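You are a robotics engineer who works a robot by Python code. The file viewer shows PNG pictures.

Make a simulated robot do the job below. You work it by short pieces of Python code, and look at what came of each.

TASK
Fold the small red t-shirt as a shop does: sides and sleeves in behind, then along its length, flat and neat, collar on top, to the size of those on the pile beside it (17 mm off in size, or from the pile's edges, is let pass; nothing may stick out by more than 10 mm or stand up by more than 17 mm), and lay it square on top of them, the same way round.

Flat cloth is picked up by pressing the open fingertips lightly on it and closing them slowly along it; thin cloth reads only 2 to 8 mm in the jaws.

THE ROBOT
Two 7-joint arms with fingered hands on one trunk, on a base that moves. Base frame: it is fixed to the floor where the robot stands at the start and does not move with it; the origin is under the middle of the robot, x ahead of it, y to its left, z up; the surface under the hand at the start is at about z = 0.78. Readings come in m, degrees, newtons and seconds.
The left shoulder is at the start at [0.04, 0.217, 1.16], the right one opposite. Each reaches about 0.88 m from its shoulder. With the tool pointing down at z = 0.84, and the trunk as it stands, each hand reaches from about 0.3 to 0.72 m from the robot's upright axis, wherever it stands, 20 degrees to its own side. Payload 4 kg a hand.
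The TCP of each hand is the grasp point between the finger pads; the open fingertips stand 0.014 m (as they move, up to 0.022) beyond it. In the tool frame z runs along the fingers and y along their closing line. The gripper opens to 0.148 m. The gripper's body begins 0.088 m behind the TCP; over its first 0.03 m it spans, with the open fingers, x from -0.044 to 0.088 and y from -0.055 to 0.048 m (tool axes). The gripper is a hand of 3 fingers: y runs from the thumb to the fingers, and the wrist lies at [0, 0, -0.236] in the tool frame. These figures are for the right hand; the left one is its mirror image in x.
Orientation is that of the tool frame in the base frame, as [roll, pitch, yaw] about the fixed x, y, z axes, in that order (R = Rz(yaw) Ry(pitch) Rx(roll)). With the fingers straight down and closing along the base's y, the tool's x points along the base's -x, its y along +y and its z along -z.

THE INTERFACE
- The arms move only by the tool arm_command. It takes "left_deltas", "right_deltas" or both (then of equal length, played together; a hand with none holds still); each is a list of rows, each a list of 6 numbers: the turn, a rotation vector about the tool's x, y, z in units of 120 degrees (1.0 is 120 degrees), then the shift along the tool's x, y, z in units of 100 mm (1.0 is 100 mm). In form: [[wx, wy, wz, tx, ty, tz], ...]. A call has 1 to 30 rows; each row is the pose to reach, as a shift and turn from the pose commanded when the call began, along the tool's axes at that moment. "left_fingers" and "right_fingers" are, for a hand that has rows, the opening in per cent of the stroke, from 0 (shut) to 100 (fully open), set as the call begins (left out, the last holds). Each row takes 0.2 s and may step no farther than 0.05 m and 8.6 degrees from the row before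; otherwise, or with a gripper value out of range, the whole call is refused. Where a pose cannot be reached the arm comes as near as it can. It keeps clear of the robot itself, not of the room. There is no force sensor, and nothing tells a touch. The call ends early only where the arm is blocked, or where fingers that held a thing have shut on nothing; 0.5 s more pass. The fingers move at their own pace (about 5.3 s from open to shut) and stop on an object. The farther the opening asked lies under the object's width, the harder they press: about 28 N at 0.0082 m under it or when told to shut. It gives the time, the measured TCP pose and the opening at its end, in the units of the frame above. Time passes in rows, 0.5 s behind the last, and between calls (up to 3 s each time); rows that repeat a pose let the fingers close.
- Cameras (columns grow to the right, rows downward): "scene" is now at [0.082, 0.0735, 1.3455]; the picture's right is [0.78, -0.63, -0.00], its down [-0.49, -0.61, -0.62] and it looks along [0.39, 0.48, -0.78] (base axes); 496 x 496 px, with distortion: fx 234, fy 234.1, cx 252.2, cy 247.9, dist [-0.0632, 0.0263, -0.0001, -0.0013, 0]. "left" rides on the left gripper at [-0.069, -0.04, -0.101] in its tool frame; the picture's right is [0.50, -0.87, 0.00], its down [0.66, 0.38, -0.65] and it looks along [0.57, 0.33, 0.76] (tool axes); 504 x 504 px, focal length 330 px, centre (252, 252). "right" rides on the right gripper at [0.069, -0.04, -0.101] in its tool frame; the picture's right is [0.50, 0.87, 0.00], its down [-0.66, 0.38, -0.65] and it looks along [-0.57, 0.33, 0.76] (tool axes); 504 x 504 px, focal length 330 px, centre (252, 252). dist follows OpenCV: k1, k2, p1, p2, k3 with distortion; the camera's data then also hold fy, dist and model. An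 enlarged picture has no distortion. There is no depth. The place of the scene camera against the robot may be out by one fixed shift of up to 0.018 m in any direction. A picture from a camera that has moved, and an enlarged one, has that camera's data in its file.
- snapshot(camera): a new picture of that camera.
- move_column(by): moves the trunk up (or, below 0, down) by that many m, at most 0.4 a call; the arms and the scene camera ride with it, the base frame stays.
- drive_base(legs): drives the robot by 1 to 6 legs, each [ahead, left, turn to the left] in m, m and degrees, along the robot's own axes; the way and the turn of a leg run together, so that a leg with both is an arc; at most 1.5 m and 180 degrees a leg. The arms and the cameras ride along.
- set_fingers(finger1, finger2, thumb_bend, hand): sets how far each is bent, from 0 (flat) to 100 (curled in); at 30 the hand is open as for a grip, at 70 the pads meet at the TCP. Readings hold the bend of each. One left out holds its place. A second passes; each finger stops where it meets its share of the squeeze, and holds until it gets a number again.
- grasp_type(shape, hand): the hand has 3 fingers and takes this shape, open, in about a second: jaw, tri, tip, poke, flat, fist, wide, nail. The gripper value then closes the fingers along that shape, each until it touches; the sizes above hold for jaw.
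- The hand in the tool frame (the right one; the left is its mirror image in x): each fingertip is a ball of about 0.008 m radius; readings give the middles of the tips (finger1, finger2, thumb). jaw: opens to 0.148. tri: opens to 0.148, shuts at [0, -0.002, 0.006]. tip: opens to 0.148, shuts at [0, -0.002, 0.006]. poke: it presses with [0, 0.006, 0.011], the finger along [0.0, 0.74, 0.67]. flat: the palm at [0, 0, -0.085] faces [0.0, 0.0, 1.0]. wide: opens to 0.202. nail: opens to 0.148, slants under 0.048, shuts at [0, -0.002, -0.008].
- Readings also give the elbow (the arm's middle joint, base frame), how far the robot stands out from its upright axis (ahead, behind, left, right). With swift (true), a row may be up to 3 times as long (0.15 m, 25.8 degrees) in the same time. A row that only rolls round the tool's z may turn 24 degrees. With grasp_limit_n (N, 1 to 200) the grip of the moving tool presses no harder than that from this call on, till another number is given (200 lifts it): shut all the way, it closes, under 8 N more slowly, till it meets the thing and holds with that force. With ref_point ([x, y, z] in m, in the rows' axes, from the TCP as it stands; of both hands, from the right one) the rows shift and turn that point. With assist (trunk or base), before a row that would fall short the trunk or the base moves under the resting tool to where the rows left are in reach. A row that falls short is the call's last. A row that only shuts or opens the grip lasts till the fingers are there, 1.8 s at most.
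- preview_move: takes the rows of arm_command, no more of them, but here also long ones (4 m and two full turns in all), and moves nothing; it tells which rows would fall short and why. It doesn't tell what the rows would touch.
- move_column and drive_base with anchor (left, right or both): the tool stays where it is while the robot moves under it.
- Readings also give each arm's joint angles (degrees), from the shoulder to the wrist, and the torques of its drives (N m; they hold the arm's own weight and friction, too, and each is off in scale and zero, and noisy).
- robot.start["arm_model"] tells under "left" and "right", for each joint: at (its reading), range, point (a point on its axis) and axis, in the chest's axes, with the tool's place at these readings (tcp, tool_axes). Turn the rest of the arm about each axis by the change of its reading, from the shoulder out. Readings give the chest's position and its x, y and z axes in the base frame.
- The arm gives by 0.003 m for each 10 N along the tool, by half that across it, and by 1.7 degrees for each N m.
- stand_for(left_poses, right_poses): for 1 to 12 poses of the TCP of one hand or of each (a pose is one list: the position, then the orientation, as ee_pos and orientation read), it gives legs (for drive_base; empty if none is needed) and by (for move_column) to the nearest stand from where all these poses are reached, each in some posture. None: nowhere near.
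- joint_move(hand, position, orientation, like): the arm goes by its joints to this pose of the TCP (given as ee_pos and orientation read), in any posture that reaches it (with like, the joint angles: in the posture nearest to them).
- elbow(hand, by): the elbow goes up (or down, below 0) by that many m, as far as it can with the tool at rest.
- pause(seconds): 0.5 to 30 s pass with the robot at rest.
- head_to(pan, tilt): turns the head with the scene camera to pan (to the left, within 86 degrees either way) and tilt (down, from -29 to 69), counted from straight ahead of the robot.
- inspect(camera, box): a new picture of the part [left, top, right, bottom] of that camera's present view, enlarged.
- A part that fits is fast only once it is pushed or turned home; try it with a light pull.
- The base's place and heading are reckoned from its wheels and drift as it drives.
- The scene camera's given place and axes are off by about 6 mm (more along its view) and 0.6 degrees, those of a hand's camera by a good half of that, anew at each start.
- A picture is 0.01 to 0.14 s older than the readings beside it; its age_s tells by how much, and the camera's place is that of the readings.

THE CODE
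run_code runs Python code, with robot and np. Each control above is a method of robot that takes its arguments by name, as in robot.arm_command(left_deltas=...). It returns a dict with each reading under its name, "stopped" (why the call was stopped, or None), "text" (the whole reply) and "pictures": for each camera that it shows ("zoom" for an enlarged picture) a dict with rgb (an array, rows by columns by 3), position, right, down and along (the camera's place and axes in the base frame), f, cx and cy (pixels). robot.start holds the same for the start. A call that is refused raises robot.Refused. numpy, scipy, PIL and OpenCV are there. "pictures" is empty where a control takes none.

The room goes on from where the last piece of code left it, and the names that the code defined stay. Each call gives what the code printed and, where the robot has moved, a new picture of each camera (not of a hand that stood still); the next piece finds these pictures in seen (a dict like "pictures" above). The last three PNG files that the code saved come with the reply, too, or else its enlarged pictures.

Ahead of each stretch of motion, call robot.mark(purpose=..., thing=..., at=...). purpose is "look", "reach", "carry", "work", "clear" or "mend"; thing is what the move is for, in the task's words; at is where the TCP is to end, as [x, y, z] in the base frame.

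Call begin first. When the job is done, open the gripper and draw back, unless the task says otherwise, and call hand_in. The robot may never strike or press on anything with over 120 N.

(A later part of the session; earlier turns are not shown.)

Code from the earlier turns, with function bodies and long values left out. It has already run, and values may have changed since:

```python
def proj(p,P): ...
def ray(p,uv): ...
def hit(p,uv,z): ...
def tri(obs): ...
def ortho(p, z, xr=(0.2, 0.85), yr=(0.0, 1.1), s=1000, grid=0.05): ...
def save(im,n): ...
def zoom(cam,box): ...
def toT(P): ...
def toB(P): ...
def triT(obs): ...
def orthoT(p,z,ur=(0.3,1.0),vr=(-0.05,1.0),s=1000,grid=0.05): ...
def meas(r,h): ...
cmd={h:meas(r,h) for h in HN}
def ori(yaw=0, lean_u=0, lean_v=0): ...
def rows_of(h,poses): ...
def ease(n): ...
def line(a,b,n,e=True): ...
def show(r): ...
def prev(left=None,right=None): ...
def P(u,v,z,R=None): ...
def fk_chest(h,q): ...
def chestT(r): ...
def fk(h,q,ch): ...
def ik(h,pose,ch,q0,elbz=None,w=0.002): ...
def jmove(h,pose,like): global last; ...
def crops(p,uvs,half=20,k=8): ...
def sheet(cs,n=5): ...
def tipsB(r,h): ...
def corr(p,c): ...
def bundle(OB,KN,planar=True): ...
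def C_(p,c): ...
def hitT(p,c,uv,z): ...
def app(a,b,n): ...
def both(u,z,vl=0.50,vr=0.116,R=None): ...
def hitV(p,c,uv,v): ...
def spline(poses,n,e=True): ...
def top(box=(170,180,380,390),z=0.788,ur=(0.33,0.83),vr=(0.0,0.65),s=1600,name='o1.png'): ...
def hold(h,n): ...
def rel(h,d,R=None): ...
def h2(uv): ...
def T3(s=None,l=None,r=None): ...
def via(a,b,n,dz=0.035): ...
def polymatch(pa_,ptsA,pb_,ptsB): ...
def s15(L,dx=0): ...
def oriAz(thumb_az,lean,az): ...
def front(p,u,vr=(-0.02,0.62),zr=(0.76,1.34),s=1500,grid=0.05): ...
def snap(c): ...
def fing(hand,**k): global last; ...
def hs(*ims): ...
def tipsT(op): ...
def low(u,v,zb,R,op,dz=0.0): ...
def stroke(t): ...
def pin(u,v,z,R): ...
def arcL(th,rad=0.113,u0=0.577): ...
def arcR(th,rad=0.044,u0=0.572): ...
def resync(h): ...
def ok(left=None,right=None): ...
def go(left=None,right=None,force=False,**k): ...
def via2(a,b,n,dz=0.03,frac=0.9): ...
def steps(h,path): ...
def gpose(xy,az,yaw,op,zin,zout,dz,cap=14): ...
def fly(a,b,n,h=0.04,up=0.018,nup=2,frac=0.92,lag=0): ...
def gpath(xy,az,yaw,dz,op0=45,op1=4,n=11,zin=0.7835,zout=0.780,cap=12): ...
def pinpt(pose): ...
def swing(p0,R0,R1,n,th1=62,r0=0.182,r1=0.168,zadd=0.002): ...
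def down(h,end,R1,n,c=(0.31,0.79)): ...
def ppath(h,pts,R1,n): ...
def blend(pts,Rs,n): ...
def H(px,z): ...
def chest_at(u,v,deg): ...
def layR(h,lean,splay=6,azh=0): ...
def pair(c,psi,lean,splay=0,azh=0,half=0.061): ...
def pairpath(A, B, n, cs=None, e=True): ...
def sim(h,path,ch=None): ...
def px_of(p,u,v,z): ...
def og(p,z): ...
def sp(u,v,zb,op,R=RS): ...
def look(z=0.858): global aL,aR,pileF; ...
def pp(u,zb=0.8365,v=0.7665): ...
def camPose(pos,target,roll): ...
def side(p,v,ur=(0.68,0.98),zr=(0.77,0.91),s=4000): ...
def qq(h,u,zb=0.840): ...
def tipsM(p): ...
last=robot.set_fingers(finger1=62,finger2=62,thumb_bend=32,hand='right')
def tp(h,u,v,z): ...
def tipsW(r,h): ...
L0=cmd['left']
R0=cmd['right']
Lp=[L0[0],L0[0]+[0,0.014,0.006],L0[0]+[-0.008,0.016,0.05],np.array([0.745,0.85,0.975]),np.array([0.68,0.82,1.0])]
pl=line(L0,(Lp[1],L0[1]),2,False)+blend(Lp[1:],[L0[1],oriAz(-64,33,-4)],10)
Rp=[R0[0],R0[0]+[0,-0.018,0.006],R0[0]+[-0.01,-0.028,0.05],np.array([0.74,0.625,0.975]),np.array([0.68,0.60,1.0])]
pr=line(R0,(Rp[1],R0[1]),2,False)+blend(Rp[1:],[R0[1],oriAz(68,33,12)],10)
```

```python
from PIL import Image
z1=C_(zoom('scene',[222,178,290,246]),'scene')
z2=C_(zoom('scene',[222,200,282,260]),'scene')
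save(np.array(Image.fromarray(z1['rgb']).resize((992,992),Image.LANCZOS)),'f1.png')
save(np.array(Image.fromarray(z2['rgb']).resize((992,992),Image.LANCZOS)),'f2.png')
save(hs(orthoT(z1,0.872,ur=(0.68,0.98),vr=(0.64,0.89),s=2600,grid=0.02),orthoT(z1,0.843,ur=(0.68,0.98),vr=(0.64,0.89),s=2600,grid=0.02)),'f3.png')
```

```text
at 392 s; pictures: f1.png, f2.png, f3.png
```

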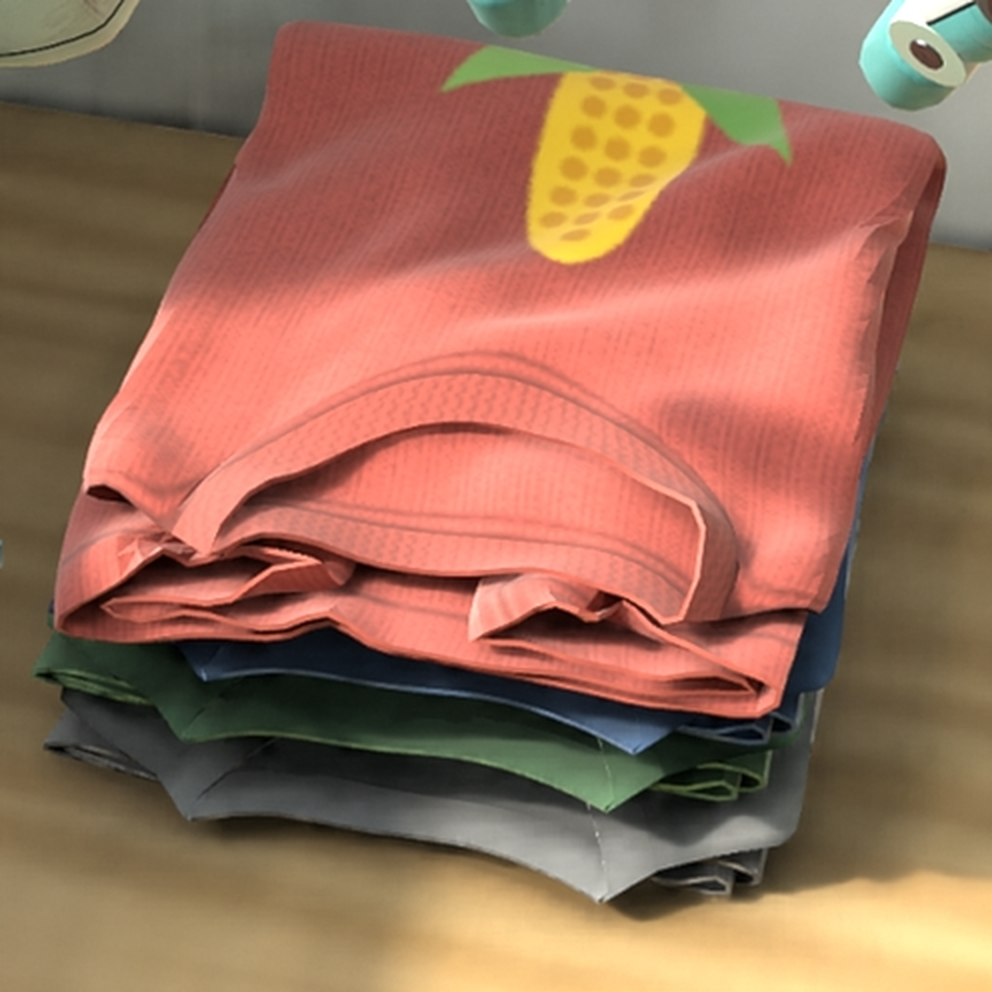

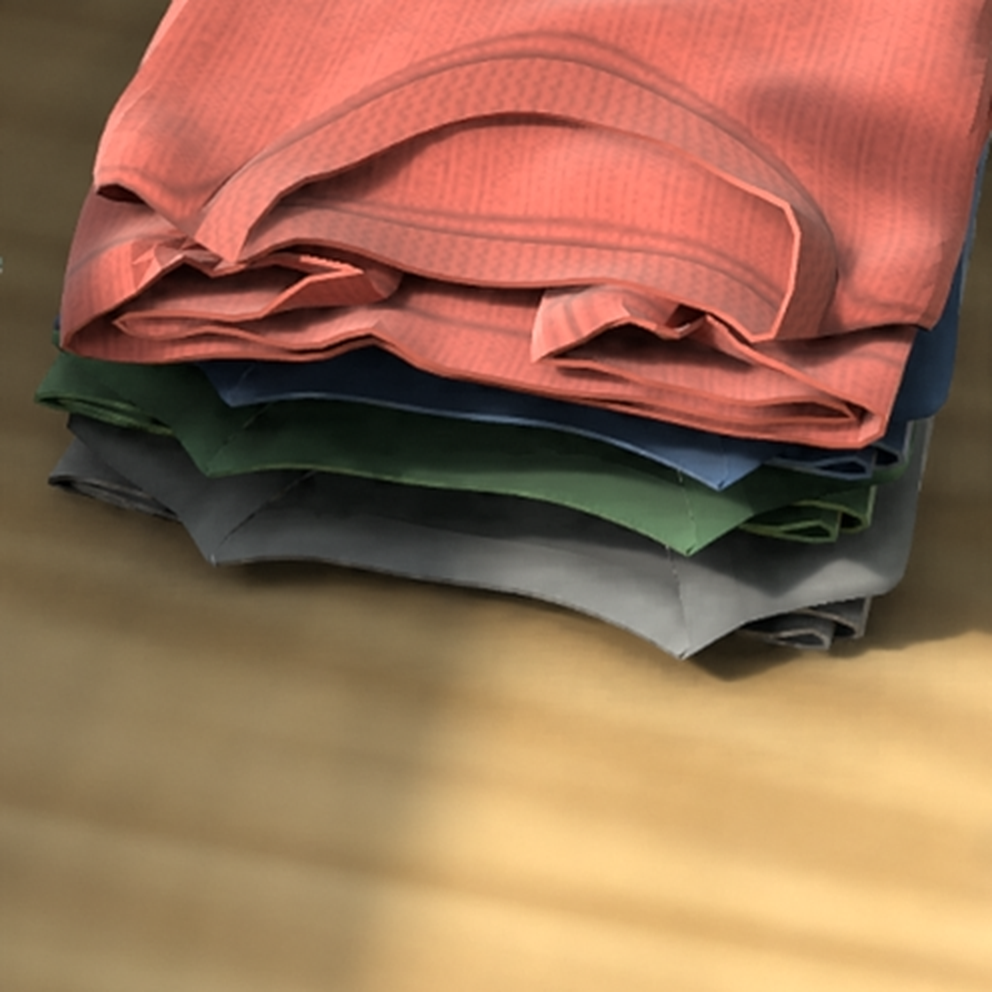

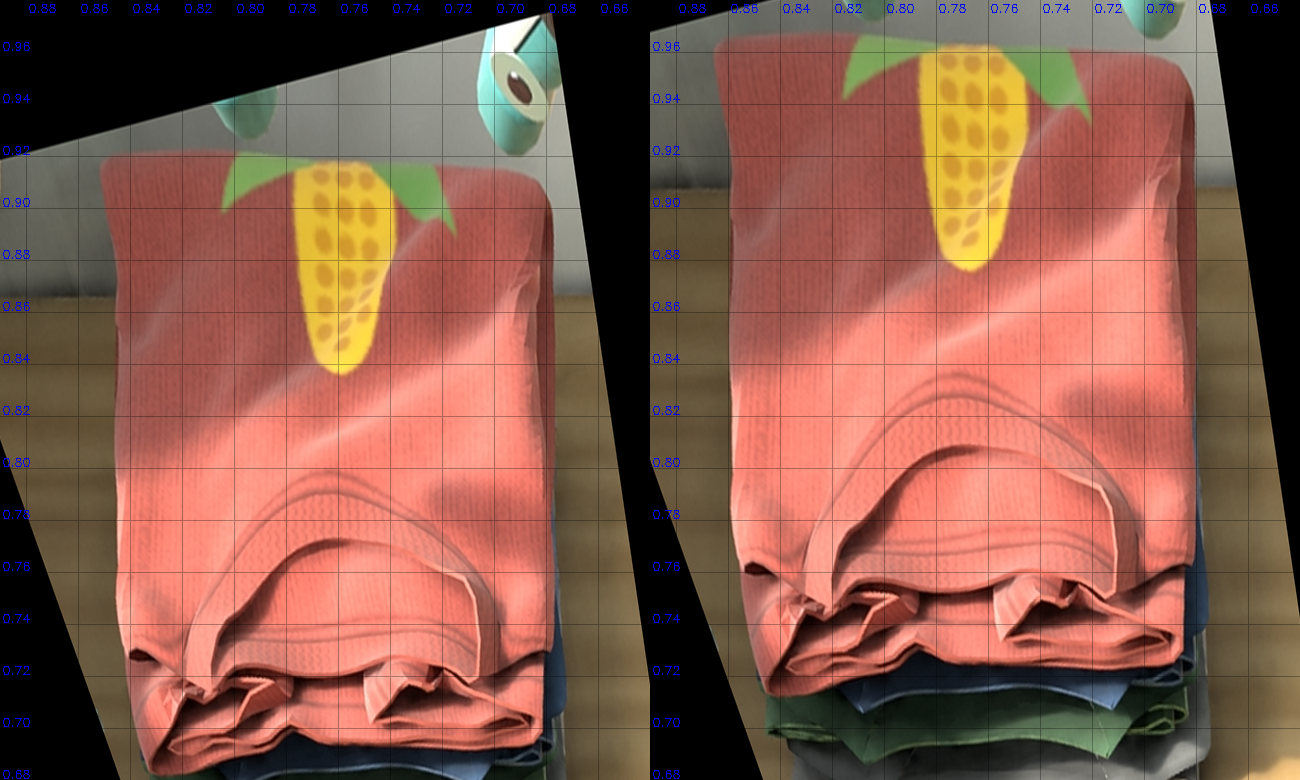

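Request:
hand_in()

```text
Handed in.
```

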